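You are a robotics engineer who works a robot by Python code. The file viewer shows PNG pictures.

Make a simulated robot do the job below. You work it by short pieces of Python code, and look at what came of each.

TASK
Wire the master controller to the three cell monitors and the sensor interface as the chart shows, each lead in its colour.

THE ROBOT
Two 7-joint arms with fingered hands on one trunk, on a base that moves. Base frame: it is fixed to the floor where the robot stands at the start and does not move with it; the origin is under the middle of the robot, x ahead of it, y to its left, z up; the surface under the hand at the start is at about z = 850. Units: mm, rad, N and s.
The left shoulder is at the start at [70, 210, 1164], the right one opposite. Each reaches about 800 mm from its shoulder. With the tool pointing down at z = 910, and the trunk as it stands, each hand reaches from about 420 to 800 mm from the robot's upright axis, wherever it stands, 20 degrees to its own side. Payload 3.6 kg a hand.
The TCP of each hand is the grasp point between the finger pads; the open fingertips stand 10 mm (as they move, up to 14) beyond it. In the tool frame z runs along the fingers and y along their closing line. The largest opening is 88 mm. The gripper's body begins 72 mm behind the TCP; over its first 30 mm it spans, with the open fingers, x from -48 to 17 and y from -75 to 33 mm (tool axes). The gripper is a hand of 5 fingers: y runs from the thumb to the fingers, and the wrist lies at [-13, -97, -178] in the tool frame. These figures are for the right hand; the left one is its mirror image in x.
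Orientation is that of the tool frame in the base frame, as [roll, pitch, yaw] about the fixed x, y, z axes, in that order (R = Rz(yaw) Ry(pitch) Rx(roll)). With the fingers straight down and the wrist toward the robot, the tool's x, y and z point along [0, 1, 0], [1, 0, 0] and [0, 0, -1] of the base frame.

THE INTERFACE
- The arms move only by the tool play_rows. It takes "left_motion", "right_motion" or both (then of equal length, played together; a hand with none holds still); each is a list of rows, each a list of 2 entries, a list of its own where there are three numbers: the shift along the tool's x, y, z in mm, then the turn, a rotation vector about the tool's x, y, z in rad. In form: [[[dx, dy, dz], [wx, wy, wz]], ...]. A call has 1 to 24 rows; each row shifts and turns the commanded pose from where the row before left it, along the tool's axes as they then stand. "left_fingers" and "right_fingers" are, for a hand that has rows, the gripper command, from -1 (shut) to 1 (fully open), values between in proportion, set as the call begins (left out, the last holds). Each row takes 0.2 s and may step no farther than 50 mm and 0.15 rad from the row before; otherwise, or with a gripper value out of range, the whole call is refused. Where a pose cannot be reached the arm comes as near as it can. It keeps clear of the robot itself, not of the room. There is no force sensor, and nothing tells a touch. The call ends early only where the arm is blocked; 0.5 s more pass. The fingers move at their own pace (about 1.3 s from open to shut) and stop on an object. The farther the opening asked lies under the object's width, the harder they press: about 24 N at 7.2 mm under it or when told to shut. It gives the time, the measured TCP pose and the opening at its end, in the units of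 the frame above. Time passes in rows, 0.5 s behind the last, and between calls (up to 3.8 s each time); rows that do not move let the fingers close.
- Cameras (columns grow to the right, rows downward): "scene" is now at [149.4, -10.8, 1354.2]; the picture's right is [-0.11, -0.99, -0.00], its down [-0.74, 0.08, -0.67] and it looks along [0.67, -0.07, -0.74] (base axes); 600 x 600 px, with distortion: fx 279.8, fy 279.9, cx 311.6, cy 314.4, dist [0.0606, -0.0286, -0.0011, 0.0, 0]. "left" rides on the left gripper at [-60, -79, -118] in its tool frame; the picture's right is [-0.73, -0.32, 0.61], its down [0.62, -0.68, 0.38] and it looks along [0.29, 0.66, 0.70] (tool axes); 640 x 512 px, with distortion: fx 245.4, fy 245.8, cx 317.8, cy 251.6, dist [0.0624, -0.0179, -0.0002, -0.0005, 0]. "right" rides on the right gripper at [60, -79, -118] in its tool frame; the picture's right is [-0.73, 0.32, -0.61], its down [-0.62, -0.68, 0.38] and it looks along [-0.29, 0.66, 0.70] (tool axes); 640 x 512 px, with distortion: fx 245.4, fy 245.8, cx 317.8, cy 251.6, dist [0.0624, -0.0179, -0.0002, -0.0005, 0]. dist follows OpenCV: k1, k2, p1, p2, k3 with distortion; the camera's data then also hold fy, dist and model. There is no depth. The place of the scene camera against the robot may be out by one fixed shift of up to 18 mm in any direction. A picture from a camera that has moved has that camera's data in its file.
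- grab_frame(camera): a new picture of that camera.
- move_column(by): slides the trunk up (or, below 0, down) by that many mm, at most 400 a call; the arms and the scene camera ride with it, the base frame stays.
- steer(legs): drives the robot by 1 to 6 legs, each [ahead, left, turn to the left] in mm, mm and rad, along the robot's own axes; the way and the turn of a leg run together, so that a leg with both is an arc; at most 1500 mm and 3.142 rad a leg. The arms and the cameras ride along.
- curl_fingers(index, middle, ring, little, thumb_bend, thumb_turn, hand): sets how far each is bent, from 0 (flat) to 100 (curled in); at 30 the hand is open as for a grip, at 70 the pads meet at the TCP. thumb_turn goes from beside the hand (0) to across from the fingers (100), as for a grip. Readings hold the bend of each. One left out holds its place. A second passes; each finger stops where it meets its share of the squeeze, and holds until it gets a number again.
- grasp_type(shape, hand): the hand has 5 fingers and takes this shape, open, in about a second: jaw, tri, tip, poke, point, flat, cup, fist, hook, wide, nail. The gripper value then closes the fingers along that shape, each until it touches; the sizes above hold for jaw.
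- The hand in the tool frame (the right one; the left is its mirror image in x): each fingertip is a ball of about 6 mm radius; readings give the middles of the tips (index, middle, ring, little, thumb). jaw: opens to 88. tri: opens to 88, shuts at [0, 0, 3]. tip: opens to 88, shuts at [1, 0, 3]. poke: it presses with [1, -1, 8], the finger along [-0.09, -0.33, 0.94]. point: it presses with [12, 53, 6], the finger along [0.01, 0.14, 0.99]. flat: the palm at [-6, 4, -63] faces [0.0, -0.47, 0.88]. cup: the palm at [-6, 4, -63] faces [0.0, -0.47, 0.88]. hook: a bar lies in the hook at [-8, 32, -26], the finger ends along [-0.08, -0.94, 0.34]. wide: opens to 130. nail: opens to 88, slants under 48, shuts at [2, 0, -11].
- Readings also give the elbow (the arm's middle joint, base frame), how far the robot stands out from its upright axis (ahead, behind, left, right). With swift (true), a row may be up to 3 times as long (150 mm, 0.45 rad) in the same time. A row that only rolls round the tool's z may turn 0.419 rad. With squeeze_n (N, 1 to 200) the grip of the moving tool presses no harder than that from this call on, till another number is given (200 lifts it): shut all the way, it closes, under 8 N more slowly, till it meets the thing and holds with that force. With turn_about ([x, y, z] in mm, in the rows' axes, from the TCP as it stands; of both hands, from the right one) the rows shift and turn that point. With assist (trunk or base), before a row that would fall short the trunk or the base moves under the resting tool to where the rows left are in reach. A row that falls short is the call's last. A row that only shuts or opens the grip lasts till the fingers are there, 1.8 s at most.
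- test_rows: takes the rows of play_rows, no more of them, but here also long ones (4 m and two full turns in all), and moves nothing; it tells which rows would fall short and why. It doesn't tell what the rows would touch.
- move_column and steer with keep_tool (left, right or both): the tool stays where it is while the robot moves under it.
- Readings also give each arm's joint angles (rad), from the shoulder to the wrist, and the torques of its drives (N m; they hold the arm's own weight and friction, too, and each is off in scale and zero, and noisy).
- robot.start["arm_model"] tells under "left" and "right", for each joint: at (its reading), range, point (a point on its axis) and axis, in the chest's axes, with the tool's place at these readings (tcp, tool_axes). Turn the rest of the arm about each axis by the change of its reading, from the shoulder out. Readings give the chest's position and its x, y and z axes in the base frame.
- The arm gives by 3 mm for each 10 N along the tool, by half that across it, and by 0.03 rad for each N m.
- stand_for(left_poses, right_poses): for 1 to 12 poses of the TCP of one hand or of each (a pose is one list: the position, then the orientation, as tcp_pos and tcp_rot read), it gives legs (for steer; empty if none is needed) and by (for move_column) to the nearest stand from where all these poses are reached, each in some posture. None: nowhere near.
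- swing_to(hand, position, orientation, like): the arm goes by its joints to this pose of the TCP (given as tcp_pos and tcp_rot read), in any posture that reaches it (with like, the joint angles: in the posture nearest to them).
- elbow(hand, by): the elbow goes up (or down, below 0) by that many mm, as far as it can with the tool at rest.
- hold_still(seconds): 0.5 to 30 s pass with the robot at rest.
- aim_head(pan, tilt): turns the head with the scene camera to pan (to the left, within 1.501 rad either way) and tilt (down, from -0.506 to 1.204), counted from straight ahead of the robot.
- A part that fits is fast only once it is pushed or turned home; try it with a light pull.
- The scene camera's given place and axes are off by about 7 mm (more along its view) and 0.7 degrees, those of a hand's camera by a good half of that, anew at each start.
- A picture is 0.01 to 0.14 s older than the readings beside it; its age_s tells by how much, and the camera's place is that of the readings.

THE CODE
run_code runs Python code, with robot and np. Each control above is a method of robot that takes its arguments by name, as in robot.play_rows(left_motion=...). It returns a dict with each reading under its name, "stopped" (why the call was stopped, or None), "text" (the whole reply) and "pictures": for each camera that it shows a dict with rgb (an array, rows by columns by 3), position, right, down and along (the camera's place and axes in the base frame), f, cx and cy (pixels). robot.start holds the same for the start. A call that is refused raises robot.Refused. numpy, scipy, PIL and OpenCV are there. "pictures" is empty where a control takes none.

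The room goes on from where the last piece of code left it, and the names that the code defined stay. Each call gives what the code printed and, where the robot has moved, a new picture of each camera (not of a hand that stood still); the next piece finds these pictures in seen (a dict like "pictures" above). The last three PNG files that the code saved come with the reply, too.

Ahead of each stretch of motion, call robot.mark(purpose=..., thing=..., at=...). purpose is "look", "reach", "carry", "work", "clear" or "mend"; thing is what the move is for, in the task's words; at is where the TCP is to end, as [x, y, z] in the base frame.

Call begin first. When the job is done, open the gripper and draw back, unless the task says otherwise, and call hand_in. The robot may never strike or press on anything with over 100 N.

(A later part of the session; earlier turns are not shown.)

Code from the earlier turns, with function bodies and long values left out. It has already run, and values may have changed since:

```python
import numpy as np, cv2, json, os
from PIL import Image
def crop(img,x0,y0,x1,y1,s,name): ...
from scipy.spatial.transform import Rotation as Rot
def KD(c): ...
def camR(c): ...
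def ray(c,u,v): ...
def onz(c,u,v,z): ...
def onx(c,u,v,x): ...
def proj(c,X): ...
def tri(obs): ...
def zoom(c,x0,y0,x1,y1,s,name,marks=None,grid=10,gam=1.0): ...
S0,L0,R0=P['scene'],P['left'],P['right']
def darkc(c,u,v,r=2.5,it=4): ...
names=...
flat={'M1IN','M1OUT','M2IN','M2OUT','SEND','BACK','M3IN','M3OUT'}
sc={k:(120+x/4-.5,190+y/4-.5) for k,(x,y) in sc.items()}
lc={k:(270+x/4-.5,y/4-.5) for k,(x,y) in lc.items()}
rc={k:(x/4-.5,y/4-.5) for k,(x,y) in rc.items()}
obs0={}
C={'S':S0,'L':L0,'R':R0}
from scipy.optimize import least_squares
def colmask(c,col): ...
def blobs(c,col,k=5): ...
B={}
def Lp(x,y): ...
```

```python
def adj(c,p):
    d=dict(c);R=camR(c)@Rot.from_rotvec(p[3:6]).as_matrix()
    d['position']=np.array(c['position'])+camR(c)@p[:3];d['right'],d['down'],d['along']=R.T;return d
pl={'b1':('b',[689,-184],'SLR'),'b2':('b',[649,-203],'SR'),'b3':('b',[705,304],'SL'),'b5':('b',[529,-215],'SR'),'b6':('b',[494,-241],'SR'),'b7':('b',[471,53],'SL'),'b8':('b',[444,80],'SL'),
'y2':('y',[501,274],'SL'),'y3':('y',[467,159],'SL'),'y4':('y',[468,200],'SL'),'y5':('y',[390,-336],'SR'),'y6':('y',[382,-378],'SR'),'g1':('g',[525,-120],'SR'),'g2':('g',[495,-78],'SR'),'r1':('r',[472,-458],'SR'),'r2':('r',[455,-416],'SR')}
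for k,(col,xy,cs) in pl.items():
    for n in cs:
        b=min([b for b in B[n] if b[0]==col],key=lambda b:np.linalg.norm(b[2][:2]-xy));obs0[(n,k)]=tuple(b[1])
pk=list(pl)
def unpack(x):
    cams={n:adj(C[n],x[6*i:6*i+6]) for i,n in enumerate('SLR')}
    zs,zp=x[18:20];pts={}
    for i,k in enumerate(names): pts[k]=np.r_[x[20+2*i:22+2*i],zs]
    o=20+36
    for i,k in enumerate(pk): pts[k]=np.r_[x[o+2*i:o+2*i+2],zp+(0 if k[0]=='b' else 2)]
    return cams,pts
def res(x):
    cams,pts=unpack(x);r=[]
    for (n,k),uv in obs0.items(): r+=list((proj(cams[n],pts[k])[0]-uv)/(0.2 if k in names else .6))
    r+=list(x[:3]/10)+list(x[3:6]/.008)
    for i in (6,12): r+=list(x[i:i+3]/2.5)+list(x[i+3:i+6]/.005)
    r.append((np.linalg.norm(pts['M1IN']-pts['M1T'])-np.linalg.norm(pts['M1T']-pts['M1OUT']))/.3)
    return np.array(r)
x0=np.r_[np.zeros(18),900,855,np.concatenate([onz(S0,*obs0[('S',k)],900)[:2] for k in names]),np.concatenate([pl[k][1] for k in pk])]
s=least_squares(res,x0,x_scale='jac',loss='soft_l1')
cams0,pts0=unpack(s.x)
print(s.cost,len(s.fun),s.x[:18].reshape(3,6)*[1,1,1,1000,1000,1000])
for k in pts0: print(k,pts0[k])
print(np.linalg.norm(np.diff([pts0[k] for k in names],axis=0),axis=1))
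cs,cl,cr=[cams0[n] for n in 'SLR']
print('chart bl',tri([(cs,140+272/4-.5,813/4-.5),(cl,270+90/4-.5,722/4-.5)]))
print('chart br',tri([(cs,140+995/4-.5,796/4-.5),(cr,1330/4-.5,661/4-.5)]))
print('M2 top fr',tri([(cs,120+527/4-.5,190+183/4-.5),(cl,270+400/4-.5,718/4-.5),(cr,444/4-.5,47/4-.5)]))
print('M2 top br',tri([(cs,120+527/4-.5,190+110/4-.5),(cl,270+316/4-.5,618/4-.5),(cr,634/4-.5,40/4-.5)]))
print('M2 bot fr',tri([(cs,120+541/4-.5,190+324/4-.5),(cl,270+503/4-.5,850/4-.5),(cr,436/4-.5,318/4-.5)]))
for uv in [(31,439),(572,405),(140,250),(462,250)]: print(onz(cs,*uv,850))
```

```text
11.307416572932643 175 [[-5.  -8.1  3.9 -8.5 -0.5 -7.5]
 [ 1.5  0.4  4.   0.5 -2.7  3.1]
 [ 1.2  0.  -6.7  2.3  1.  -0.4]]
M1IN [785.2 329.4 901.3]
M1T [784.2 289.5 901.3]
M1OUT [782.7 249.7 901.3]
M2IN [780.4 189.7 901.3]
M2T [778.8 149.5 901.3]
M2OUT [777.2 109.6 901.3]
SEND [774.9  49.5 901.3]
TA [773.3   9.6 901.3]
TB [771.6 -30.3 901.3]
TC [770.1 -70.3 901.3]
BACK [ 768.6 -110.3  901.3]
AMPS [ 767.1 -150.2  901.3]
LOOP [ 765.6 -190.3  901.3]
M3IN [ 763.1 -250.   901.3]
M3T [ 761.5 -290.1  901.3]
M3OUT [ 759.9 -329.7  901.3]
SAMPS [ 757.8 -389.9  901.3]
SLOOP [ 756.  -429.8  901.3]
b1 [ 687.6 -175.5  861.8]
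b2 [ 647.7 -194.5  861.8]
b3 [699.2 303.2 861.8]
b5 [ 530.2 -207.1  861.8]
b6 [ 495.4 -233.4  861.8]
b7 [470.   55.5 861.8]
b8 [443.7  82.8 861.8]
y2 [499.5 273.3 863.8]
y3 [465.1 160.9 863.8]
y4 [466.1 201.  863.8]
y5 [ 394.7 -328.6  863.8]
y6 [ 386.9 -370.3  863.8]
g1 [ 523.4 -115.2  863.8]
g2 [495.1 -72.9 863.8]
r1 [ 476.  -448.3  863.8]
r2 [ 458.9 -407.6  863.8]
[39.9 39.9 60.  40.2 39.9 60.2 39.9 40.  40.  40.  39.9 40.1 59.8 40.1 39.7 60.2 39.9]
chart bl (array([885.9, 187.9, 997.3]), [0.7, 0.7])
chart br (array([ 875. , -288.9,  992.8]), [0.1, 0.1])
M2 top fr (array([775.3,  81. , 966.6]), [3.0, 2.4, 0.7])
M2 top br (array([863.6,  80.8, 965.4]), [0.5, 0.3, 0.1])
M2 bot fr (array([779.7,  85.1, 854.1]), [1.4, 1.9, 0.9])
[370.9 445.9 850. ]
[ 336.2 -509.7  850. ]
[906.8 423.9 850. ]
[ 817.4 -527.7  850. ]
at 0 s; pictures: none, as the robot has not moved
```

```python
AM=robot.start['arm_model']
def rodr(a,t):
    K=np.array([[0,-a[2],a[1]],[a[2],0,-a[0]],[-a[1],a[0],0]]);return np.eye(3)+np.sin(t)*K+(1-np.cos(t))*K@K
ARM={}
for h in AM:
    m=AM[h];ax=np.array(m['axis'],float);ax/=np.linalg.norm(ax,axis=1)[:,None]
    ARM[h]=dict(at=np.array(m['at']),rng=np.array(m['range']),pt=np.array(m['point'],float),ax=ax,tcp=np.array(m['tcp'],float),R=np.array(m['tool_axes'],float).T)
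def fk(h,q,jac=False):
    m=ARM[h];R=np.eye(3);t=np.zeros(3);ps=[];axs=[]
    for i in range(7):
        ps.append(R@m['pt'][i]+t);axs.append(R@m['ax'][i])
        Ri=rodr(m['ax'][i],q[i]-m['at'][i]);t=t+R@(m['pt'][i]-Ri@m['pt'][i]);R=R@Ri
    p=R@m['tcp']+t;Rt=R@m['R'];ps=np.array(ps);axs=np.array(axs)
    if jac: return p,Rt,ps,np.vstack([np.cross(axs,p-ps).T,axs.T*200])
    return p,Rt,ps
def ik(h,p,R,q0,it=60,center=True):
    m=ARM[h];q=np.array(q0,float);lo,hi=m['rng'].T;mid=(lo+hi)/2;hw=(hi-lo)/2
    for k in range(it):
        pp,RR,ps,J=fk(h,q,True)
        e=np.r_[p-pp,200*cv2.Rodrigues(R@RR.T)[0].ravel()]
        Ji=J.T@np.linalg.inv(J@J.T+100*np.eye(6))
        dq=Ji@e
        if center and k<it-6:
            u=(q-mid)/hw;g=-u**5/hw;dq+=(np.eye(7)-np.linalg.pinv(J)@J)@g*0.25
        n=np.abs(dq).max();dq*=min(1,.35/max(n,1e-9));q=np.clip(q+dq,lo+.01,hi-.01)
    pp,RR,ps=fk(h,q);err=np.linalg.norm(np.r_[p-pp,200*cv2.Rodrigues(R@RR.T)[0].ravel()])
    return q,err,np.minimum(q-lo,hi-q),ps
def Rz(a): return Rot.from_euler('z',a).as_matrix()
SG={'right':1,'left':-1}
def Rtool(h,yaw,tilt):
    # plug points along yaw; index side forward; fingers lean forward by tilt (deg)
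    f=np.array([np.cos(np.radians(yaw)),np.sin(np.radians(yaw)),0]);t=np.radians(tilt)
    z=f*np.sin(t)+np.array([0,0,-1])*np.cos(t);x=SG[h]*(f*np.cos(t)+np.array([0,0,1])*np.sin(t))
    return np.array([x,np.cross(z,x),z]).T
def tochest(p,R,base):
    bx,by,bh,cz=base;Rb=Rz(bh);return Rb.T@(np.array(p)-[bx,by,cz]),Rb.T@R
Q0={h:ARM[h]['at'] for h in ARM}
import time
t0=time.time()
seeds=[Q0['right'],np.array([0.5,0.8,0,1.5,0,0,0]),np.array([1.,1.,-1,1.5,1,-.5,1.5]),np.array([1.,1.,-1,1.5,-1,.5,-1.5])]
np.set_printoptions(precision=2)
for yaw in (0,60,130,180,215):
  print('yaw',yaw)
  for cz in (1164,1300):
    print(' cz',cz)
    for x in (300,400,500,600,680):
      row=[]
      for y in (100,0,-100,-200,-300,-400,-500):
        p,R=tochest([x,y,908 if yaw==0 else 865],Rtool('right',yaw,10),(0,0,0,cz))
        best=-1
        for sd in seeds[:3]:
            q,e,mg,ps=ik('right',p,R,sd,30)
            if e<2: best=max(best,mg.min())
        row.append(best)
      print('  x',x,np.array(row))
print(time.time()-t0)
```

```text
yaw 0
 cz 1164
  x 300 [-1.   -1.   -1.   -1.   -1.   -1.    0.16]
  x 400 [-1.   -1.   -1.   -1.   -1.    0.13  0.27]
  x 500 [-1.    0.01  0.01  0.03  0.01  0.16  0.27]
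  x 600 [-1.   -1.   -1.    0.03  0.03  0.03  0.26]
  x 680 [-1.   -1.   -1.   -1.    0.07  0.23 -1.  ]
 cz 1300
  x 300 [-1.   -1.   -1.   -1.   -1.    0.02  0.17]
  x 400 [-1.   -1.   -1.   -1.   -1.    0.06  0.12]
  x 500 [-1.   -1.   -1.   -1.    0.01  0.05  0.16]
  x 600 [-1.   -1.   -1.   -1.    0.01  0.1   0.36]
  x 680 [-1 -1 -1 -1 -1 -1 -1]
yaw 60
 cz 1164
  x 300 [-1.   -1.   -1.   -1.   -1.    0.05  0.35]
  x 400 [ 0.07  0.06 -1.    0.01  0.12  0.28  0.55]
  x 500 [0.1  0.1  0.05 0.05 0.23 0.49 0.72]
  x 600 [0.08 0.11 0.13 0.19 0.32 0.5  0.65]
  x 680 [-1.    0.21  0.24  0.31  0.43  0.56  0.49]
 cz 1300
  x 300 [0.07 0.2  0.27 0.19 0.23 0.39 0.53]
  x 400 [0.03 0.13 0.18 0.23 0.37 0.59 0.85]
  x 500 [0.06 0.13 0.18 0.22 0.44 0.71 0.98]
  x 600 [0.05 0.21 0.28 0.37 0.55 0.77 0.76]
  x 680 [-1.   -1.    0.51  0.58  0.72  0.33 -1.  ]
yaw 130
 cz 1164
  x 300 [ 0.17  0.04 -1.   -1.    0.19  0.48  0.34]
  x 400 [0.36 0.35 0.27 0.32 0.48 0.68 0.44]
  x 500 [0.51 0.54 0.6  0.63 0.57 0.42 0.19]
  x 600 [ 0.51  0.61  0.59  0.53  0.42  0.24 -1.  ]
  x 680 [-1.    0.46  0.5   0.4  -1.   -1.   -1.  ]
 cz 1300
  x 300 [0.34 0.39 0.31 0.35 0.51 0.41 0.5 ]
  x 400 [0.54 0.62 0.58 0.62 0.77 0.74 0.43]
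  x 500 [ 0.59  0.78  0.86  0.87  0.73  0.51 -1.  ]
  x 600 [ 0.28  0.63  0.78  0.67  0.5  -1.   -1.  ]
  x 680 [-1 -1 -1 -1 -1 -1 -1]
yaw 180
 cz 1164
  x 300 [0.51 0.32 0.24 0.28 0.31 0.43 0.2 ]
  x 400 [ 0.5   0.43  0.35  0.24  0.19  0.16 -1.  ]
  x 500 [ 0.36  0.33  0.26  0.16  0.04 -1.   -1.  ]
  x 600 [-1.    0.04  0.05 -1.   -1.   -1.   -1.  ]
  x 680 [-1 -1 -1 -1 -1 -1 -1]
 cz 1300
  x 300 [0.7  0.61 0.54 0.48 0.39 0.25 0.04]
  x 400 [ 0.59  0.52  0.44  0.35  0.24  0.09 -1.  ]
  x 500 [ 0.35  0.4   0.37  0.33  0.19 -1.   -1.  ]
  x 600 [-1 -1 -1 -1 -1 -1 -1]
  x 680 [-1 -1 -1 -1 -1 -1 -1]
yaw 215
 cz 1164
  x 300 [0.33 0.29 0.2  0.13 0.28 0.3  0.12]
  x 400 [ 0.21  0.2   0.14  0.05  0.03  0.03 -1.  ]
  x 500 [-1.    0.03  0.09 -1.   -1.   -1.   -1.  ]
  x 600 [-1 -1 -1 -1 -1 -1 -1]
  x 680 [-1 -1 -1 -1 -1 -1 -1]
 cz 1300
  x 300 [ 0.35  0.31  0.25  0.18  0.11  0.02 -1.  ]
  x 400 [ 0.24  0.32  0.24  0.14  0.06 -1.   -1.  ]
  x 500 [-1.   -1.    0.06 -1.   -1.   -1.   -1.  ]
  x 600 [-1 -1 -1 -1 -1 -1 -1]
  x 680 [-1 -1 -1 -1 -1 -1 -1]
22.389554738998413
at 0 s; pictures: none, as the robot has not moved
```

```python
def bestik(h,p,R,base,sds=None,it=30):
    pc,Rc=tochest(p,R,base);best=(-1,None,None)
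    for sd in (sds if sds is not None else seeds[:3]):
        q,e,mg,ps=ik(h,pc,Rc,sd,it)
        if e<2 and mg.min()>best[0]: best=(mg.min(),q,ps)
    return best
for tilt in (10,20,35):
  for cz in (1100,1200,1300,1400):
    print('tilt',tilt,'cz',cz)
    for x in (560,620,680):
      row=[]
      for y in (0,-100,-200,-300,-400,-500):
        b=bestik('right',[x,y,908],Rtool('right',0,tilt),(0,0,0,cz),seeds[:2]);row.append(b[0])
        if y==-300 and x==620: ex=b
      print('  x',x,np.array(row), (ex[1],ex[2][3]) if x==620 and ex[1] is not None else '')
```

```text
tilt 10 cz 1100
  x 560 [-1.   -1.   -1.   -1.    0.08  0.2 ] 
  x 620 [-1.   -1.   -1.   -1.    0.04  0.25] 
  x 680 [-1.   -1.   -1.    0.03  0.16  0.16] 
tilt 10 cz 1200
  x 560 [-1.   -1.   -1.   -1.    0.01  0.2 ] 
  x 620 [-1.   -1.   -1.   -1.    0.09  0.33] 
  x 680 [-1.   -1.    0.01  0.1   0.27 -1.  ] 
tilt 10 cz 1300
  x 560 [-1.   -1.   -1.    0.02  0.04  0.25] 
  x 620 [-1.   -1.   -1.    0.02  0.16  0.45] (array([ 0.85, -0.38,  0.85,  0.98, -1.41, -1.15,  1.4 ]), array([ 300.77, -115.18, -176.8 ]))
  x 680 [-1 -1 -1 -1 -1 -1] 
tilt 10 cz 1400
  x 560 [-1.   -1.    0.02 -1.    0.12  0.42] 
  x 620 [-1.   -1.   -1.    0.16 -1.   -1.  ] (array([ 1.07, -0.08,  2.25,  0.19,  0.1 ,  0.91, -1.08]), array([ 328.18, -206.43, -163.31]))
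  x 680 [-1 -1 -1 -1 -1 -1] 
tilt 20 cz 1100
  x 560 [-1.   -1.   -1.   -1.    0.15  0.3 ] 
  x 620 [-1.   -1.   -1.   -1.    0.06  0.23] 
  x 680 [-1.   -1.   -1.   -1.    0.14  0.35] 
tilt 20 cz 1200
  x 560 [-1.   -1.   -1.   -1.    0.05  0.17] 
  x 620 [-1.   -1.   -1.    0.01  0.06  0.26] (array([ 0.73, -0.39,  0.51,  1.39, -1.12, -1.34,  1.26]), array([ 279.54, -106.91, -197.67]))
  x 680 [-1.   -1.   -1.    0.03  0.17  0.46] 
tilt 20 cz 1300
  x 560 [-1.   -1.    0.01  0.06 -1.    0.18] 
  x 620 [-1.   -1.    0.01 -1.    0.05  0.33] 
  x 680 [-1.   -1.    0.07  0.12  0.33 -1.  ] 
tilt 20 cz 1400
  x 560 [-1.   -1.   -1.    0.04  0.06  0.34] 
  x 620 [-1.   -1.    0.03  0.16  0.18 -1.  ] (array([ 1.21, -0.25,  2.39,  0.69, -0.21,  0.52, -0.76]), array([ 342.98, -154.32, -125.22]))
  x 680 [-1 -1 -1 -1 -1 -1] 
tilt 35 cz 1100
  x 560 [-1.   -1.   -1.   -1.    0.06  0.28] 
  x 620 [-1.   -1.   -1.    0.02  0.12  0.2 ] (array([ 0.7 , -0.38,  0.36,  1.67, -0.99, -1.39,  1.23]), array([ 274.93, -105.96, -202.03]))
  x 680 [-1.   -1.   -1.    0.05  0.09  0.28] 
tilt 35 cz 1200
  x 560 [-1.   -1.   -1.    0.08  0.14  0.16] 
  x 620 [-1.   -1.    0.04  0.09  0.03  0.18] (array([ 0.52, -0.31,  0.32,  1.56, -0.92, -1.23,  1.44]), array([ 239.39, -124.92, -240.56]))
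  x 680 [-1.   -1.    0.03 -1.    0.01  0.29] 
tilt 35 cz 1300
  x 560 [-1.   -1.   -1.   -1.   -1.    0.14] 
  x 620 [-1.   -1.   -1.   -1.    0.03  0.25] 
  x 680 [-1.   -1.   -1.    0.08  0.11  0.11] 
tilt 35 cz 1400
  x 560 [-1.   -1.   -1.   -1.    0.01  0.28] 
  x 620 [-1.   -1.   -1.    0.02  0.23  0.25] (array([ 1.12, -0.38,  2.15,  0.89, -0.46,  0.27, -0.14]), array([ 325.45, -118.49, -140.57]))
  x 680 [-1 -1 -1 -1 -1 -1]
at 0 s; pictures: none, as the robot has not moved
```

```python
zoom(S0,0,300,600,600,2,'a.png',gam=.6,grid=20)
for n,uv in dict(legL=(203,494),legR=(411,480),base_front=(330,540),t2leg=(455,513),wallL=(0,396),wallL2=(60,393)).items(): print(n,onz(cs,*uv,0),onz(cs,*uv,250))
print('t2',onz(cs,573,405,850),onz(cs,599,440,850))
print(robot.start['text'])
```

```text
legL [427.02 403.42   0.  ] [377.53 327.84 250.  ]
legR [ 389.63 -455.96    0.  ] [ 347.04 -373.18  250.  ]
base_front [230.6  -89.14   0.  ] [217.31 -73.95 250.  ]
t2leg [ 265.29 -588.5     0.  ] [ 245.6 -481.3  250. ]
wallL [ 961.83 1470.8     0.  ] [ 813.8  1198.54  250.  ]
wallL2 [ 949.89 1181.99    0.  ] [804.06 962.96 250.  ]
t2 [ 336.03 -511.48  850.  ] [ 273.34 -511.97  850.  ]
clock: 0.0
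left_tcp_pos: [546.6, 158.7, 1128.1]
left_tcp_rot: [-3.138, -0.001, 1.572]
left_finger_gap: 88.0
left_shape: jaw
left_bend: [30.0, 30.0, 30.0, 30.0, 30.0, 97.0]
left_fingertips: [[-5.1, 48.9, 2.6], [8.1, 50.1, 2.9], [23.3, 49.6, -0.3], [35.3, 48.0, -16.2], [0.2, -49.7, 0.4]]
left_joint angles: [1.965, 0.801, -1.609, 1.859, 1.337, -1.412, 1.082]
left_joint torques: [11.98, -0.8, 4.97, -1.14, -0.35, 0.2, 0.09]
left_elbow: [287.6, 410.8, 1252.1]
right_tcp_pos: [487.6, -292.2, 1141.8]
right_tcp_rot: [-3.14, 0.0, 1.571]
right_finger_gap: 87.6
right_shape: jaw
right_bend: [30.0, 30.0, 30.0, 30.0, 30.0, 97.0]
right_fingertips: [[4.4, 49.0, 1.6], [-8.8, 50.0, 2.9], [-23.5, 49.1, 0.1], [-36.0, 47.9, -15.9], [-0.6, -49.4, 1.4]]
right_joint angles: [-0.202, 2.217, 0.393, 2.025, 1.752, -0.908, 0.787]
right_joint torques: [7.21, 7.45, 5.59, -3.05, -0.22, 0.39, 0.08]
right_elbow: [133.5, -449.6, 1348.9]
trunk travel left (down, up): [-700.0, 240.0]
robot x, y, heading: [-0.4, -0.2, -0.0]
stands out: [610.0, 267.0, 474.0, 528.0]
chest position: [1.8, -0.2, 1163.8]
chest axes: [[1.0, 0.0, -0.0025], [0.0, 1.0, 0.0004], [0.0025, -0.0004, 1.0]]
head pan, tilt: [-0.106, 0.834]
at 0 s; pictures: a.png
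```

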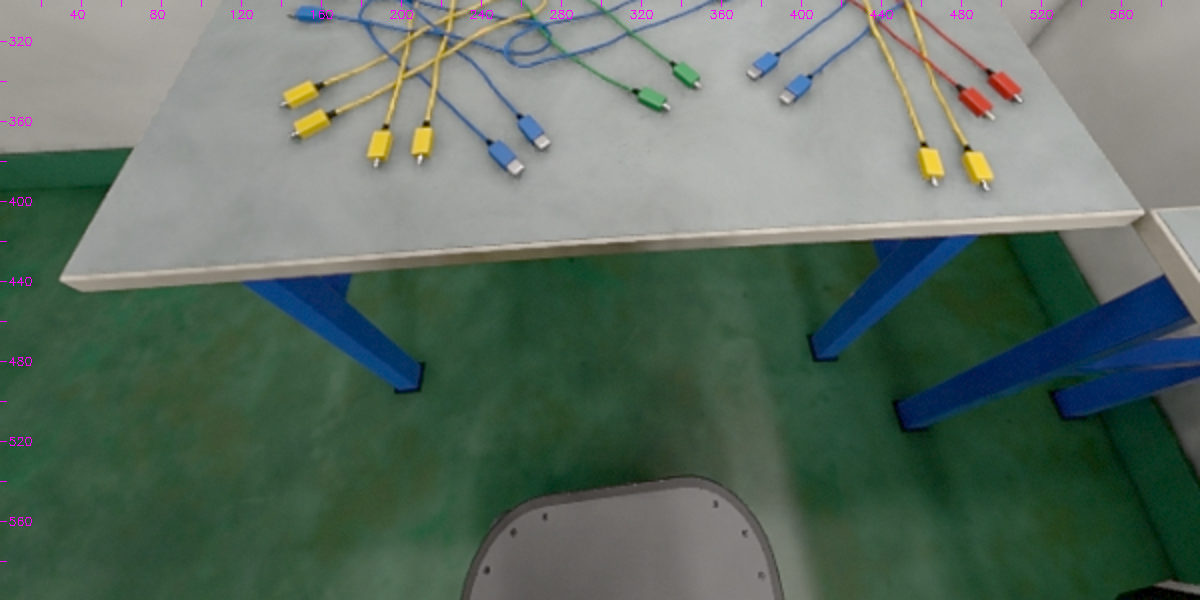

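```python
def rodv(a,t):
    K=np.array([[0,-a[2],a[1]],[a[2],0,-a[0]],[-a[1],a[0],0]]);t=np.asarray(t)[...,None,None]
    return np.eye(3)+np.sin(t)*K+(1-np.cos(t))*(K@K)
def ang(a,u,v):
    up=u-(u@a)[...,None]*a;vp=v-(v@a)[...,None]*a
    return np.arctan2(np.cross(up,vp)@a,(up*vp).sum(-1))
def euler3(a1,a2,a3,R):
    v=R@a3;c=v@a1
    A=a1@(a3-(a3@a2)*a2);Bq=a1@np.cross(a2,a3);Cc=(a1@a2)*(a2@a3)
    ph=np.arctan2(Bq,A);d=np.arccos(np.clip((c-Cc)/np.hypot(A,Bq),-1,1));out=[]
    for sg in (1,-1):
        t2=ph+sg*d;R2=rodv(a2,t2);t1=ang(a1,R2@a3,v)
        R3=np.swapaxes(rodv(a1,t1)@R2,-1,-2)@R
        w=np.cross(a3,a2);t3=ang(a3,np.broadcast_to(w,v.shape),R3@w);out.append(np.stack([t1,t2,t3],-1))
    return out
PSI=np.radians(np.arange(-180,180,3.))
def allik(h,p,R):
    m=ARM[h];S=m['pt'][1];W0=m['pt'][5];E0=m['pt'][3];ax=m['ax']
    Rt=R@m['R'].T;W=p+Rt@(W0-m['tcp']);d=np.linalg.norm(W-S)
    q4s=np.linspace(*m['rng'][3],200);Ws=E0+rodv(ax[3],q4s-m['at'][3])@(W0-E0);ds=np.linalg.norm(Ws-S,axis=1)
    i0=ds.argmax()
    if d>ds[i0] or d<ds[-1]: return None
    q4=np.interp(-d,-ds[i0:],q4s[i0:]);R4=rodr(ax[3],q4-m['at'][3]);W1=E0+R4@(W0-E0)
    u=(W1-S)/np.linalg.norm(W1-S);v=(W-S)/d;cr=np.cross(u,v);Ra=rodr(cr/np.linalg.norm(cr),np.arctan2(np.linalg.norm(cr),u@v))
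    Rs=rodv(v,PSI)@Ra;E=S+Rs@(E0-S);Rw=np.swapaxes(Rs@R4,-1,-2)@Rt
    Q=[];Es=[]
    for s_ in euler3(ax[0],ax[1],ax[2],Rs):
        for w_ in euler3(ax[4],ax[5],ax[6],Rw):
            q=np.c_[s_+m['at'][:3],np.full(len(PSI),q4),w_+m['at'][4:]]
            mid=m['rng'].mean(1);q=(q-mid+np.pi)%(2*np.pi)-np.pi+mid;Q.append(q);Es.append(E)
    Q=np.concatenate(Q);Es=np.concatenate(Es);mg=np.minimum(Q-m['rng'][:,0],m['rng'][:,1]-Q)
    return Q,Es,mg,ds[i0]-d
def bik(h,p,R,base,out=True):
    r=allik(h,*tochest(p,R,base))
    if r is None: return -9,None,None,None
    Q,E,mg,rs=r;s_=mg.min(1)
    if out: s_=np.where(-SG[h]*E[:,1]>150,s_,-5)
    i=s_.argmax();return s_[i],Q[i],E[i],rs
p,R,_=fk('right',Q0['right']);r=allik('right',p,R);i=np.abs(r[0]-Q0['right']).max(1).argmin();print(r[0][i],Q0['right'],r[3])
for tilt in (10,30):
  for cz in (1000,1100,1200,1300,1400):
    print('tilt',tilt,'cz',cz)
    for x in (500,560,620,680):
      row=[bik('right',[x,y,908],Rtool('right',0,tilt),(0,0,0,cz)) for y in (100,0,-100,-200,-300,-400,-500,-600)]
      print('  x',x,np.array([b[0] for b in row]),row[4][1:] if x==620 else '')
```

```text
[-0.2   2.22  0.39  2.03  1.75 -0.91  0.79] [-0.2   2.22  0.39  2.03  1.75 -0.91  0.79] 234.5509838045336
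tilt 10 cz 1000
  x 500 [-5.   -0.36  0.03  0.01 -0.03  0.09  0.25  0.45] 
  x 560 [-9.   -0.65 -0.03 -0.01 -0.03  0.06  0.29  0.51] 
  x 620 [-9.   -5.   -0.13 -0.03 -0.02  0.17  0.36  0.4 ] (array([ 2.22,  0.37, -2.53,  1.27,  1.75, -1.43,  2.23]), array([ 313.66, -305.47,  158.65]), np.float64(84.89116842813894))
  x 680 [-9.   -9.   -9.   -0.09  0.08  0.3  -9.   -9.  ] 
tilt 10 cz 1100
  x 500 [-5.   -0.29  0.08  0.05  0.01  0.16  0.28  0.46] 
  x 560 [-9.   -0.5   0.03  0.04  0.04  0.11  0.28  0.5 ] 
  x 620 [-9.   -5.   -0.01  0.03  0.07  0.16  0.35  0.55] (array([ 2.02,  0.41, -2.49,  1.31,  1.59, -1.35,  2.39]), array([ 336.82, -315.21,  105.89]), np.float64(90.85655752769469))
  x 680 [-9.   -9.   -9.    0.01  0.07  0.28 -9.   -9.  ] 
tilt 10 cz 1200
  x 500 [-5.   -0.28  0.08  0.08  0.05  0.11  0.26  0.46] 
  x 560 [-9.   -5.    0.07  0.07  0.09  0.14  0.29  0.53] 
  x 620 [-9.   -9.    0.03  0.08  0.13  0.18  0.38  0.27] (array([ 1.76,  0.41, -2.4 ,  1.22,  1.43, -1.29,  2.49]), array([ 354.69, -314.83,   35.72]), np.float64(77.42844031524487))
  x 680 [-9.   -9.   -9.    0.07  0.15  0.33 -9.   -9.  ] 
tilt 10 cz 1300
  x 500 [-9.   -0.36  0.08  0.09  0.11  0.17  0.29  0.5 ] 
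  x 560 [-9.   -5.    0.09  0.13  0.16  0.23  0.37  0.61] 
  x 620 [-9.   -9.   -0.1   0.15  0.21  0.3   0.48 -9.  ] (array([ 1.48,  0.35, -2.31,  0.98,  1.3 , -1.21,  2.5 ]), array([ 359.48, -295.56,  -45.87]), np.float64(46.012920213010375))
  x 680 [-9 -9 -9 -9 -9 -9 -9 -9] 
tilt 10 cz 1400
  x 500 [-9.   -5.    0.11  0.16  0.2   0.31  0.45  0.65] 
  x 560 [-9.   -9.    0.04  0.2   0.27  0.37  0.54 -9.  ] 
  x 620 [-9 -9 -9 -9 -9 -9 -9 -9] (None, None, None)
  x 680 [-9 -9 -9 -9 -9 -9 -9 -9] 
tilt 30 cz 1000
  x 500 [-5.   -0.23  0.11  0.05  0.06  0.21  0.36  0.49] 
  x 560 [-5.   -0.28  0.09  0.06  0.04  0.19  0.33  0.46] 
  x 620 [-9.   -0.5   0.06  0.07  0.07  0.17  0.29  0.51] (array([ 2.26,  0.55, -2.45,  1.61,  1.36, -1.35,  2.69]), array([ 290.31, -353.71,  156.82]), np.float64(144.41167065517817))
  x 680 [-9.   -5.    0.04  0.09  0.13  0.18  0.36  0.47] 
tilt 30 cz 1100
  x 500 [-5.   -0.25  0.1   0.05  0.05  0.23  0.42  0.57] 
  x 560 [-5.   -0.26  0.08  0.06  0.05  0.22  0.37  0.46] 
  x 620 [-9.   -0.42  0.09  0.09  0.11  0.18  0.28  0.5 ] (array([ 2.05,  0.55, -2.45,  1.62, -1.95,  1.28, -0.27]), array([ 318.59, -353.67,  105.53]), np.float64(145.59218572718981))
  x 680 [-9.   -5.    0.09  0.13  0.18  0.26  0.37  0.49] 
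tilt 30 cz 1200
  x 500 [-5.   -0.29  0.07  0.02  0.01  0.14  0.25  0.48] 
  x 560 [-5.   -0.29  0.07  0.08  0.09  0.17  0.32  0.52] 
  x 620 [-9.   -5.    0.1   0.13  0.15  0.25  0.39  0.61] (array([ 1.76,  0.55, -2.36,  1.51, -2.15,  1.26, -0.17]), array([ 338.88, -351.9 ,   31.06]), np.float64(125.2660386946913))
  x 680 [-9.   -9.    0.13  0.18  0.25  0.35  0.49 -9.  ] 
tilt 30 cz 1300
  x 500 [-5.   -0.31  0.03  0.03  0.15  0.25  0.37  0.56] 
  x 560 [-9.   -5.    0.09  0.11  0.19  0.3   0.42  0.63] 
  x 620 [-9.   -5.    0.13  0.18  0.24  0.36  0.51  0.49] (array([ 1.48,  0.47, -2.32,  1.28, -2.27,  1.17, -0.1 ]), array([ 347.94, -328.88,  -43.61]), np.float64(85.97368578080443))
  x 680 [-9.   -9.   -9.    0.27  0.34  0.47  0.24 -9.  ] 
tilt 30 cz 1400
  x 500 [-9.   -5.    0.06  0.18  0.31  0.44  0.58  0.77] 
  x 560 [-9.   -9.    0.14  0.23  0.35  0.48  0.63  0.3 ] 
  x 620 [-9.   -9.   -9.    0.29  0.39  0.54 -9.   -9.  ] (array([ 0.51, -0.01, -0.  ,  0.85,  2.34,  1.01, -1.06]), array([ 241.91, -206.4 , -253.37]), np.float64(31.628757914962307))
  x 680 [-9 -9 -9 -9 -9 -9 -9 -9]
at 0 s; pictures: none, as the robot has not moved
```

```python
yawp=dict(b1=-65,b2=-65,b3=72,b4=72,b5=143,b6=143,b7=-135,b8=-135,y1=125,y2=125,y3=180,y4=180,y5=-170,y6=-170,g1=-143,g2=-143,r1=-158,r2=-158)
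pp=dict(pts0);pp['b4']=np.array([657,315,862.]);pp['y1']=np.array([535,295,864.])
def table(base,tilt=12):
    print('BASE',base)
    for h in ('left','right'):
        print(' ',h,'plugs',' '.join('%s:%.2f'%(k,b) for k in yawp for b in [bik(h,[*pp[k][:2],866],Rtool(h,yawp[k],tilt),base,False)[0]] if b>0.03))
        print(' ',h,'socks',' '.join('%s:%.2f'%(k,b) for k in names for b in [min(bik(h,pp[k]+[dx,0,7],Rtool(h,-2,tilt),base)[0] for dx in (-14,-50))] if b>0.03))
for base in [(200,0,0,1380),(200,120,0,1380),(200,-170,0,1380),(150,120,0,1320),(150,-170,0,1320),(150,0,0,1320),(180,-170,.35,1350),(180,-170,-.35,1350),(180,120,.35,1350),(180,120,-.35,1350),(120,400,0,1280),(220,720,0,1350)]: table(base)
```

```text
BASE (200, 0, 0, 1380)
  left plugs b4:0.20 b7:0.57 b8:0.51 y1:0.30 y2:0.35 y3:0.75 y4:0.78 g1:0.66 g2:0.77
  left socks M1IN:0.24 M1T:0.22 M1OUT:0.19 M2IN:0.16 M2T:0.14 M2OUT:0.12
  right plugs b2:0.06 b5:0.79 b6:0.74 b7:0.50 b8:0.46 y2:0.12 y3:0.48 y4:0.34 y5:0.69 y6:0.63 g1:0.50 g2:0.55 r1:0.31 r2:0.41
  right socks BACK:0.11 AMPS:0.13 LOOP:0.14 M3IN:0.16 M3T:0.19 M3OUT:0.22 SAMPS:0.26 SLOOP:0.31
BASE (200, 120, 0, 1380)
  left plugs b4:0.05 b7:0.66 b8:0.63 y1:0.36 y2:0.42 y3:0.77 y4:0.75 g1:0.27 g2:0.43
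  left socks M1IN:0.18 M1T:0.14 M1OUT:0.14
  right plugs b1:0.12 b2:0.14 b5:0.95 b6:0.95 b7:0.52 b8:0.55 y1:0.45 y2:0.53 y3:0.81 y4:0.73 y5:0.47 y6:0.39 g1:0.44 g2:0.50 r2:0.10
  right socks TA:0.11 TB:0.13 TC:0.15 BACK:0.15 AMPS:0.17 LOOP:0.21 M3IN:0.25 M3T:0.29 M3OUT:0.34 SAMPS:0.45 SLOOP:0.51
BASE (200, -170, 0, 1380)
  left plugs b1:0.34 b2:0.30 b5:0.51 b6:0.50 b7:0.63 b8:0.63 y1:0.13 y2:0.24 y3:0.67 y4:0.59 y5:0.56 y6:0.42 g1:0.72 g2:0.64 r1:0.12 r2:0.29
  left socks M1IN:0.49 M1T:0.41 M1OUT:0.35 M2IN:0.28 M2T:0.23 M2OUT:0.21 SEND:0.16 TA:0.15 TB:0.14 TC:0.11
  right plugs b5:0.75 b6:0.65 y5:0.61 y6:0.62 g1:0.48 g2:0.42 r1:0.56 r2:0.61
  right socks M3T:0.11 M3OUT:0.13 SAMPS:0.14 SLOOP:0.16
BASE (150, 120, 0, 1320)
  left plugs b7:0.62 b8:0.51 y1:0.27 y2:0.34 y3:0.71 y4:0.69 g1:0.29 g2:0.45
  left socks M1IN:0.16 M1T:0.15 M1OUT:0.13
  right plugs b2:0.16 b5:0.86 b6:0.86 b7:0.45 b8:0.50 y1:0.47 y2:0.51 y3:0.78 y4:0.73 y5:0.35 y6:0.26 g1:0.34 g2:0.42
  right socks TA:0.06 TB:0.12 TC:0.13 BACK:0.15 AMPS:0.18 LOOP:0.18 M3IN:0.23 M3T:0.27 M3OUT:0.32 SAMPS:0.40 SLOOP:0.47
BASE (150, -170, 0, 1320)
  left plugs b1:0.35 b2:0.28 b5:0.45 b6:0.49 b7:0.53 b8:0.51 y2:0.14 y3:0.56 y4:0.48 y5:0.57 y6:0.44 g1:0.66 g2:0.56 r1:0.15 r2:0.31
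  left socks M1IN:0.45 M1T:0.38 M1OUT:0.33 M2IN:0.25 M2T:0.22 M2OUT:0.19 SEND:0.17 TA:0.14 TB:0.12 TC:0.10
  right plugs b5:0.69 b6:0.57 y5:0.52 y6:0.53 g1:0.45 g2:0.41 r1:0.46 r2:0.52
  right socks M3T:0.10 M3OUT:0.12 SAMPS:0.14 SLOOP:0.16
BASE (150, 0, 0, 1320)
  left plugs b4:0.06 b7:0.47 b8:0.39 y1:0.20 y2:0.26 y3:0.69 y4:0.70 g1:0.68 g2:0.74
  left socks M1IN:0.24 M1T:0.21 M1OUT:0.18 M2IN:0.15 M2T:0.13 M2OUT:0.12
  right plugs b5:0.73 b6:0.66 b7:0.47 b8:0.45 y2:0.15 y3:0.50 y4:0.36 y5:0.54 y6:0.49 g1:0.43 g2:0.49 r1:0.20 r2:0.29
  right socks BACK:0.08 AMPS:0.12 LOOP:0.13 M3IN:0.16 M3T:0.17 M3OUT:0.19 SAMPS:0.25 SLOOP:0.29
BASE (180, -170, 0.35, 1350)
  left plugs b1:0.18 b2:0.22 b6:0.08 b7:0.75 b8:0.71 y3:0.48 y4:0.41 y5:0.31 y6:0.19 g1:0.79 g2:0.81
  left socks 
  right plugs b2:0.07 b5:0.51 b6:0.43 b7:0.42 b8:0.33 y3:0.28 y4:0.09 y5:0.43 y6:0.46 g1:0.64 g2:0.68 r1:0.69 r2:0.67
  right socks BACK:0.03 AMPS:0.07 LOOP:0.08 M3IN:0.09 M3T:0.10 M3OUT:0.09 SAMPS:0.11 SLOOP:0.11
BASE (180, -170, -0.35, 1350)
  left plugs b1:0.29 b2:0.26 b3:0.12 b4:0.32 b5:0.64 b6:0.67 b7:0.50 b8:0.52 y1:0.23 y2:0.31 y3:0.65 y4:0.68 y5:0.65 y6:0.68 g1:0.49 g2:0.43 r1:0.51 r2:0.64
  left socks M1IN:0.57 M1T:0.48 M1OUT:0.40 M2IN:0.29 M2T:0.22 M2OUT:0.15 SEND:0.12 TA:0.12 TB:0.09 TC:0.10 BACK:0.10 AMPS:0.10 LOOP:0.09
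  right plugs b5:0.74 b6:0.82 y5:0.60 y6:0.59 r1:0.37 r2:0.44
  right socks 
BASE (180, 120, 0.35, 1350)
  left plugs b7:0.58 b8:0.66 y1:0.15 y2:0.24 y3:0.68 y4:0.67 g2:0.13
  left socks 
  right plugs b1:0.33 b2:0.29 b3:0.34 b4:0.27 b5:0.86 b6:0.78 b7:0.63 b8:0.64 y1:0.47 y2:0.44 y3:0.59 y4:0.65 y5:0.32 y6:0.42 g1:0.52 g2:0.61 r2:0.16
  right socks M2T:0.06 M2OUT:0.09 SEND:0.11 TA:0.09 TB:0.11 TC:0.10 BACK:0.12 AMPS:0.13 LOOP:0.19 M3IN:0.29 M3T:0.37 M3OUT:0.44 SAMPS:0.56 SLOOP:0.66
BASE (180, 120, -0.35, 1350)
  left plugs b3:0.18 b4:0.17 b7:0.47 b8:0.40 y1:0.43 y2:0.49 y3:0.51 y4:0.51 g1:0.65 g2:0.62
  left socks M1IN:0.12 M1T:0.12 M1OUT:0.12 M2IN:0.11 M2T:0.10 M2OUT:0.09
  right plugs b5:0.76 b6:0.74 b7:0.37 b8:0.37 y1:0.14 y2:0.27 y3:0.50 y4:0.39 y5:0.29 y6:0.21 g1:0.24 g2:0.33
  right socks M3IN:0.29
BASE (120, 400, 0, 1280)
  left plugs b8:0.04 y2:0.11 y3:0.23 y4:0.37
  left socks 
  right plugs b3:0.52 b4:0.42 b7:0.19 b8:0.25 y1:0.56 y2:0.45 y3:0.62 y4:0.64
  right socks M1OUT:0.10 M2IN:0.13 M2T:0.15 M2OUT:0.18 SEND:0.21 TA:0.24 TB:0.28 TC:0.33 BACK:0.40
BASE (220, 720, 0, 1350)
  left plugs 
  left socks 
  right plugs b3:1.09 b4:0.92 y1:0.96 y2:0.91 y3:0.03 y4:0.23
  right socks M1IN:0.24 M1T:0.29 M1OUT:0.34 M2IN:0.43 M2T:0.52 M2OUT:0.52
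at 0 s; pictures: none, as the robot has not moved
```

```python
def rect(c,O,U,V,nu,nv,interp=cv2.INTER_CUBIC):
    uu,vv=np.meshgrid(np.arange(nu),np.arange(nv));X=np.array(O,float)+uu[...,None]*np.array(U,float)+vv[...,None]*np.array(V,float)
    q=(X-np.array(c['position']))@camR(c);K,D=KD(c)
    z=np.maximum(q[...,2],1e-3);x=q[...,0]/z;y=q[...,1]/z;r2=x*x+y*y
    f=1+D[0]*r2+D[1]*r2*r2
    xd=x*f+2*D[2]*x*y+D[3]*(r2+2*x*x);yd=y*f+D[2]*(r2+2*y*y)+2*D[3]*x*y
    mu=(K[0,0]*xd+K[0,2]);mv=(K[1,1]*yd+K[1,2]);bad=(q[...,2]<1)|(r2>3.6);mu[bad]=-50
    return cv2.remap(np.asarray(c['rgb']).astype(np.uint8),mu.astype(np.float32),mv.astype(np.float32),interp)
def top(c,x0,x1,y0,y1,s,name=None,z=858,step=50):
    a=rect(c,[x1,y1,z],[0,-1/s,0],[-1/s,0,0],int((y1-y0)*s),int((x1-x0)*s))
    for y in range(int(np.ceil(y0/step))*step,int(y1),step):
        u=int((y1-y)*s);cv2.line(a,(u,0),(u,8),(255,0,255),1);cv2.putText(a,str(y),(u-14,20),0,.45,(255,0,255),1)
    for x in range(int(np.ceil(x0/step))*step,int(x1),step):
        v=int((x1-x)*s);cv2.line(a,(0,v),(8,v),(255,0,255),1);cv2.putText(a,str(x),(10,v+4),0,.45,(255,0,255),1)
    if name: Image.fromarray(a).save(name)
    return a
top(cs,330,830,-540,460,1.5,'a.png');top(cl,420,760,-100,340,3,'b.png');zoom(L0,450,235,560,320,10,'c.png')
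```

```text
at 0 s; pictures: a.png, b.png, c.png
```

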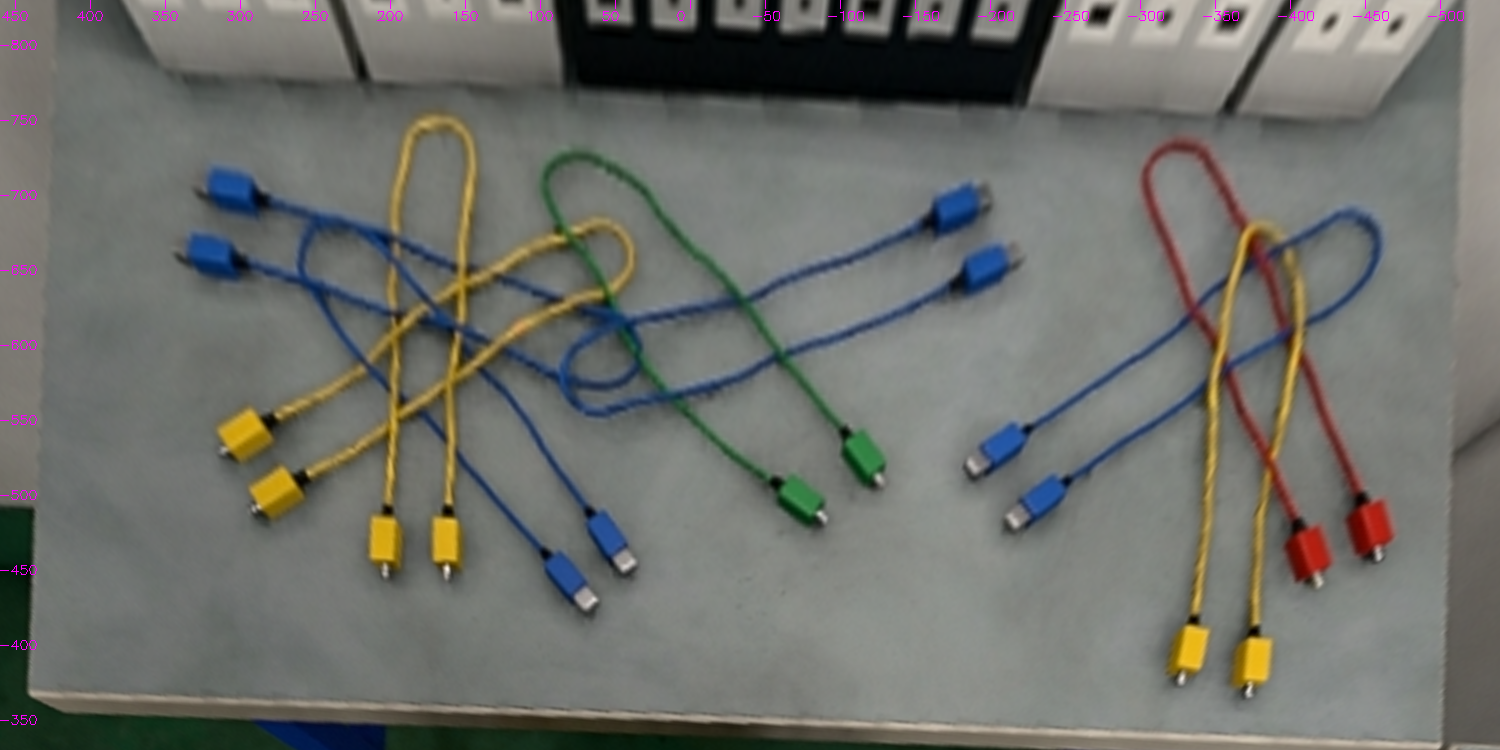

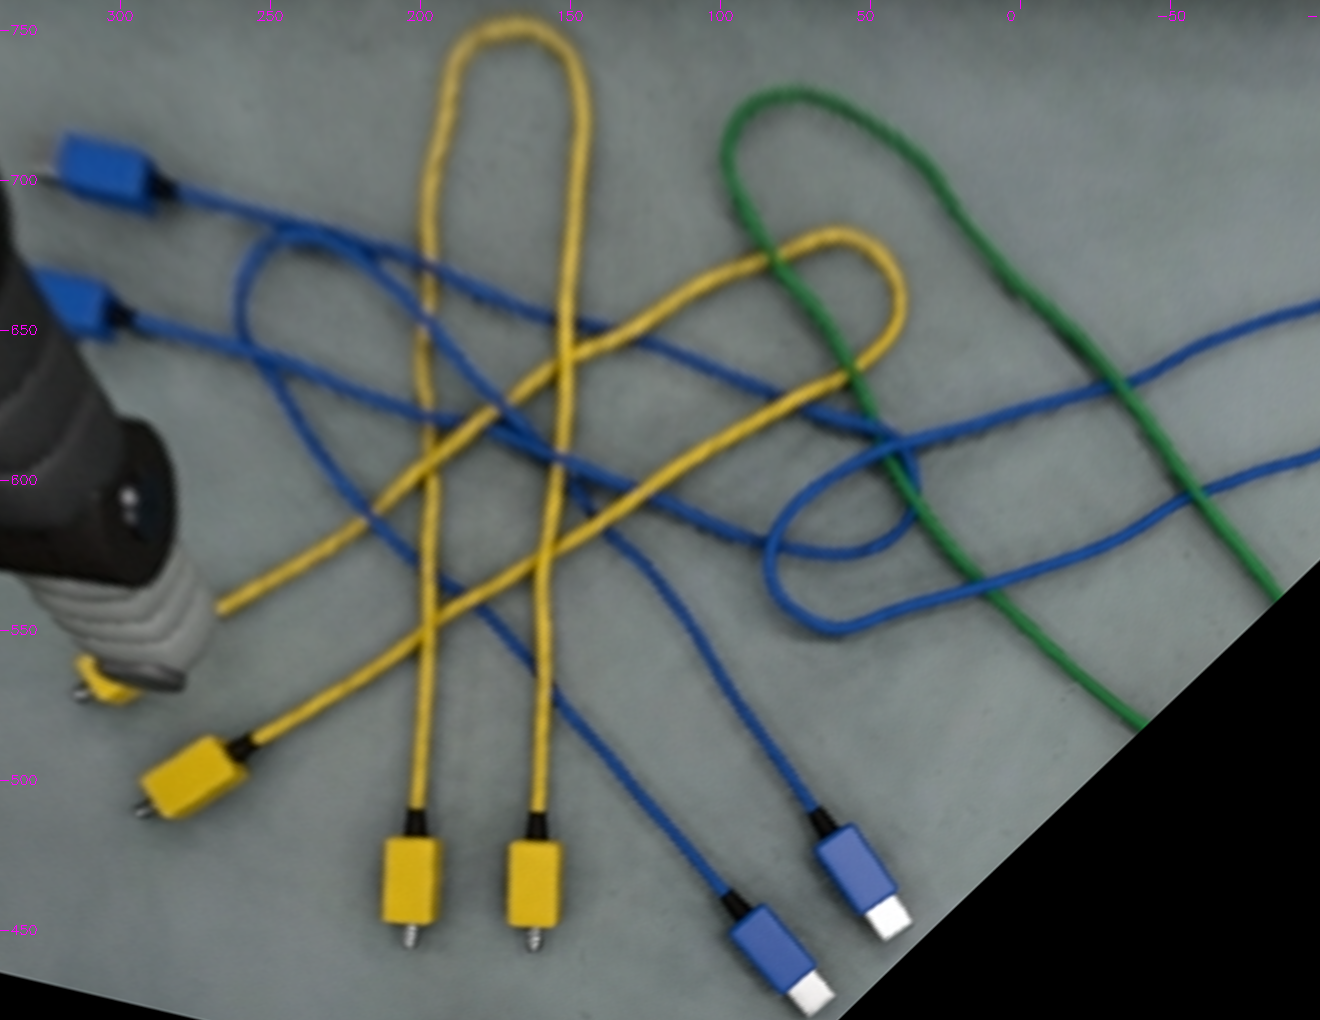

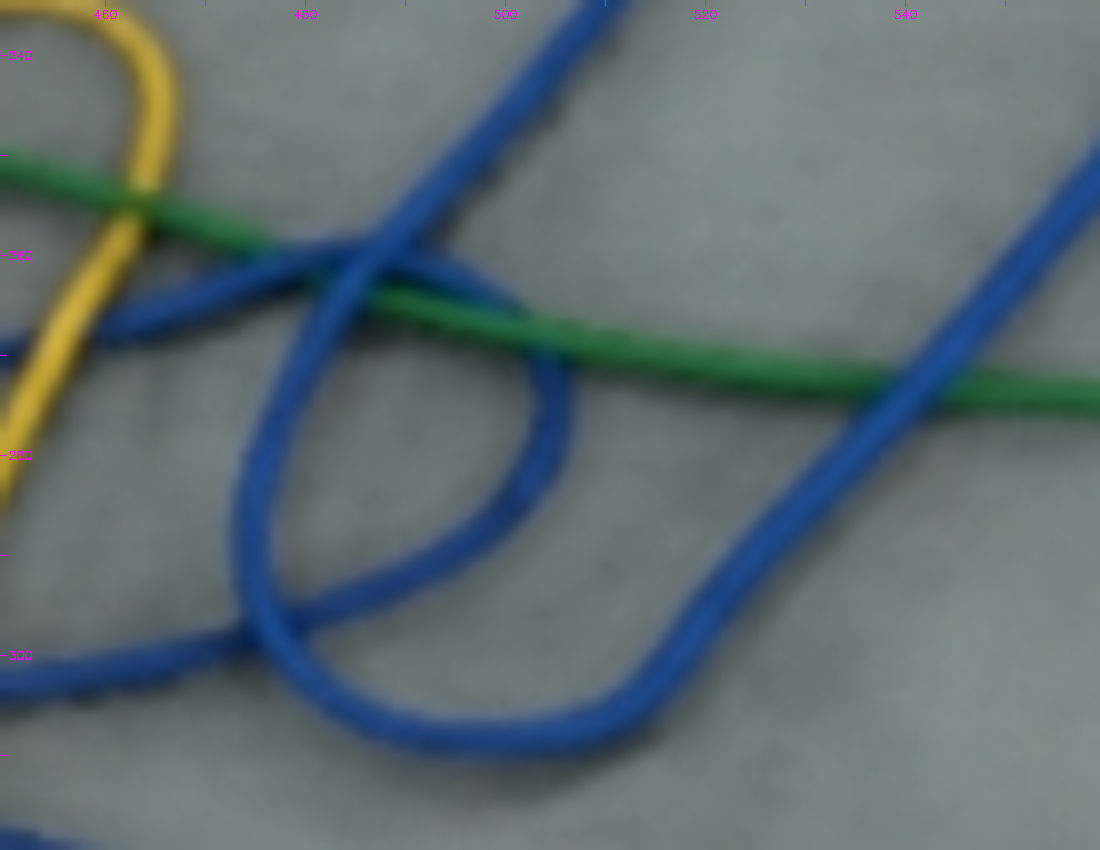

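```python
LOG=[]   # all pictures with readings
def keep(r,tag=''):
    global last
    last=r
    for n,c in r.get('pictures',{}).items(): LOG.append(dict(cam=n,c=c,tag=tag,r={k:v for k,v in r.items() if k not in('pictures','text')}))
    return r
keep(robot.start,'start')
robot.mark(purpose='look',thing='the table edge and the leads',at=[487.6,-292.2,1141.8])
r=keep(robot.aim_head(pan=-0.05,tilt=1.2),'head')
print(r['text']);print(r['pictures'].keys())
import inspect
print([m for m in dir(robot) if not m.startswith('_')])
```

```text
clock: 1.2
left_tcp_pos: [546.9, 158.4, 1128.4]
left_tcp_rot: [-3.136, -0.001, 1.572]
left_finger_gap: 88.0
left_shape: jaw
left_bend: [30.0, 30.0, 30.0, 30.0, 30.0, 97.0]
left_fingertips: [[-5.1, 48.9, 2.6], [8.1, 50.1, 2.9], [23.3, 49.6, -0.3], [35.3, 48.0, -16.2], [0.2, -49.7, 0.4]]
left_joint angles: [1.965, 0.798, -1.609, 1.857, 1.339, -1.414, 1.08]
left_joint torques: [12.29, -0.81, 4.92, -1.14, -0.3, 0.22, 0.05]
left_elbow: [284.3, 413.4, 1251.2]
right_tcp_pos: [487.9, -292.5, 1142.0]
right_tcp_rot: [-3.14, 0.0, 1.571]
right_finger_gap: 87.6
right_shape: jaw
right_bend: [30.0, 30.0, 30.0, 30.0, 30.0, 97.0]
right_fingertips: [[4.4, 49.0, 1.6], [-8.8, 50.0, 2.9], [-23.5, 49.1, 0.1], [-36.0, 47.9, -15.9], [-0.6, -49.4, 1.4]]
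right_joint angles: [-0.204, 2.217, 0.394, 2.023, 1.754, -0.908, 0.784]
right_joint torques: [7.61, 7.5, 5.68, -3.04, -0.21, 0.34, 0.07]
right_elbow: [137.2, -445.8, 1351.1]
trunk travel left (down, up): [-700.0, 240.0]
robot x, y, heading: [-0.4, -0.2, -0.0]
stands out: [610.0, 267.0, 474.0, 528.0]
chest position: [1.8, -0.2, 1163.8]
chest axes: [[1.0, 0.0, -0.0025], [0.0, 1.0, 0.0004], [0.0025, -0.0004, 1.0]]
head pan, tilt: [-0.052, 1.197]
dict_keys([])
['Refused', 'start']
at 1 s; pictures: scene
```

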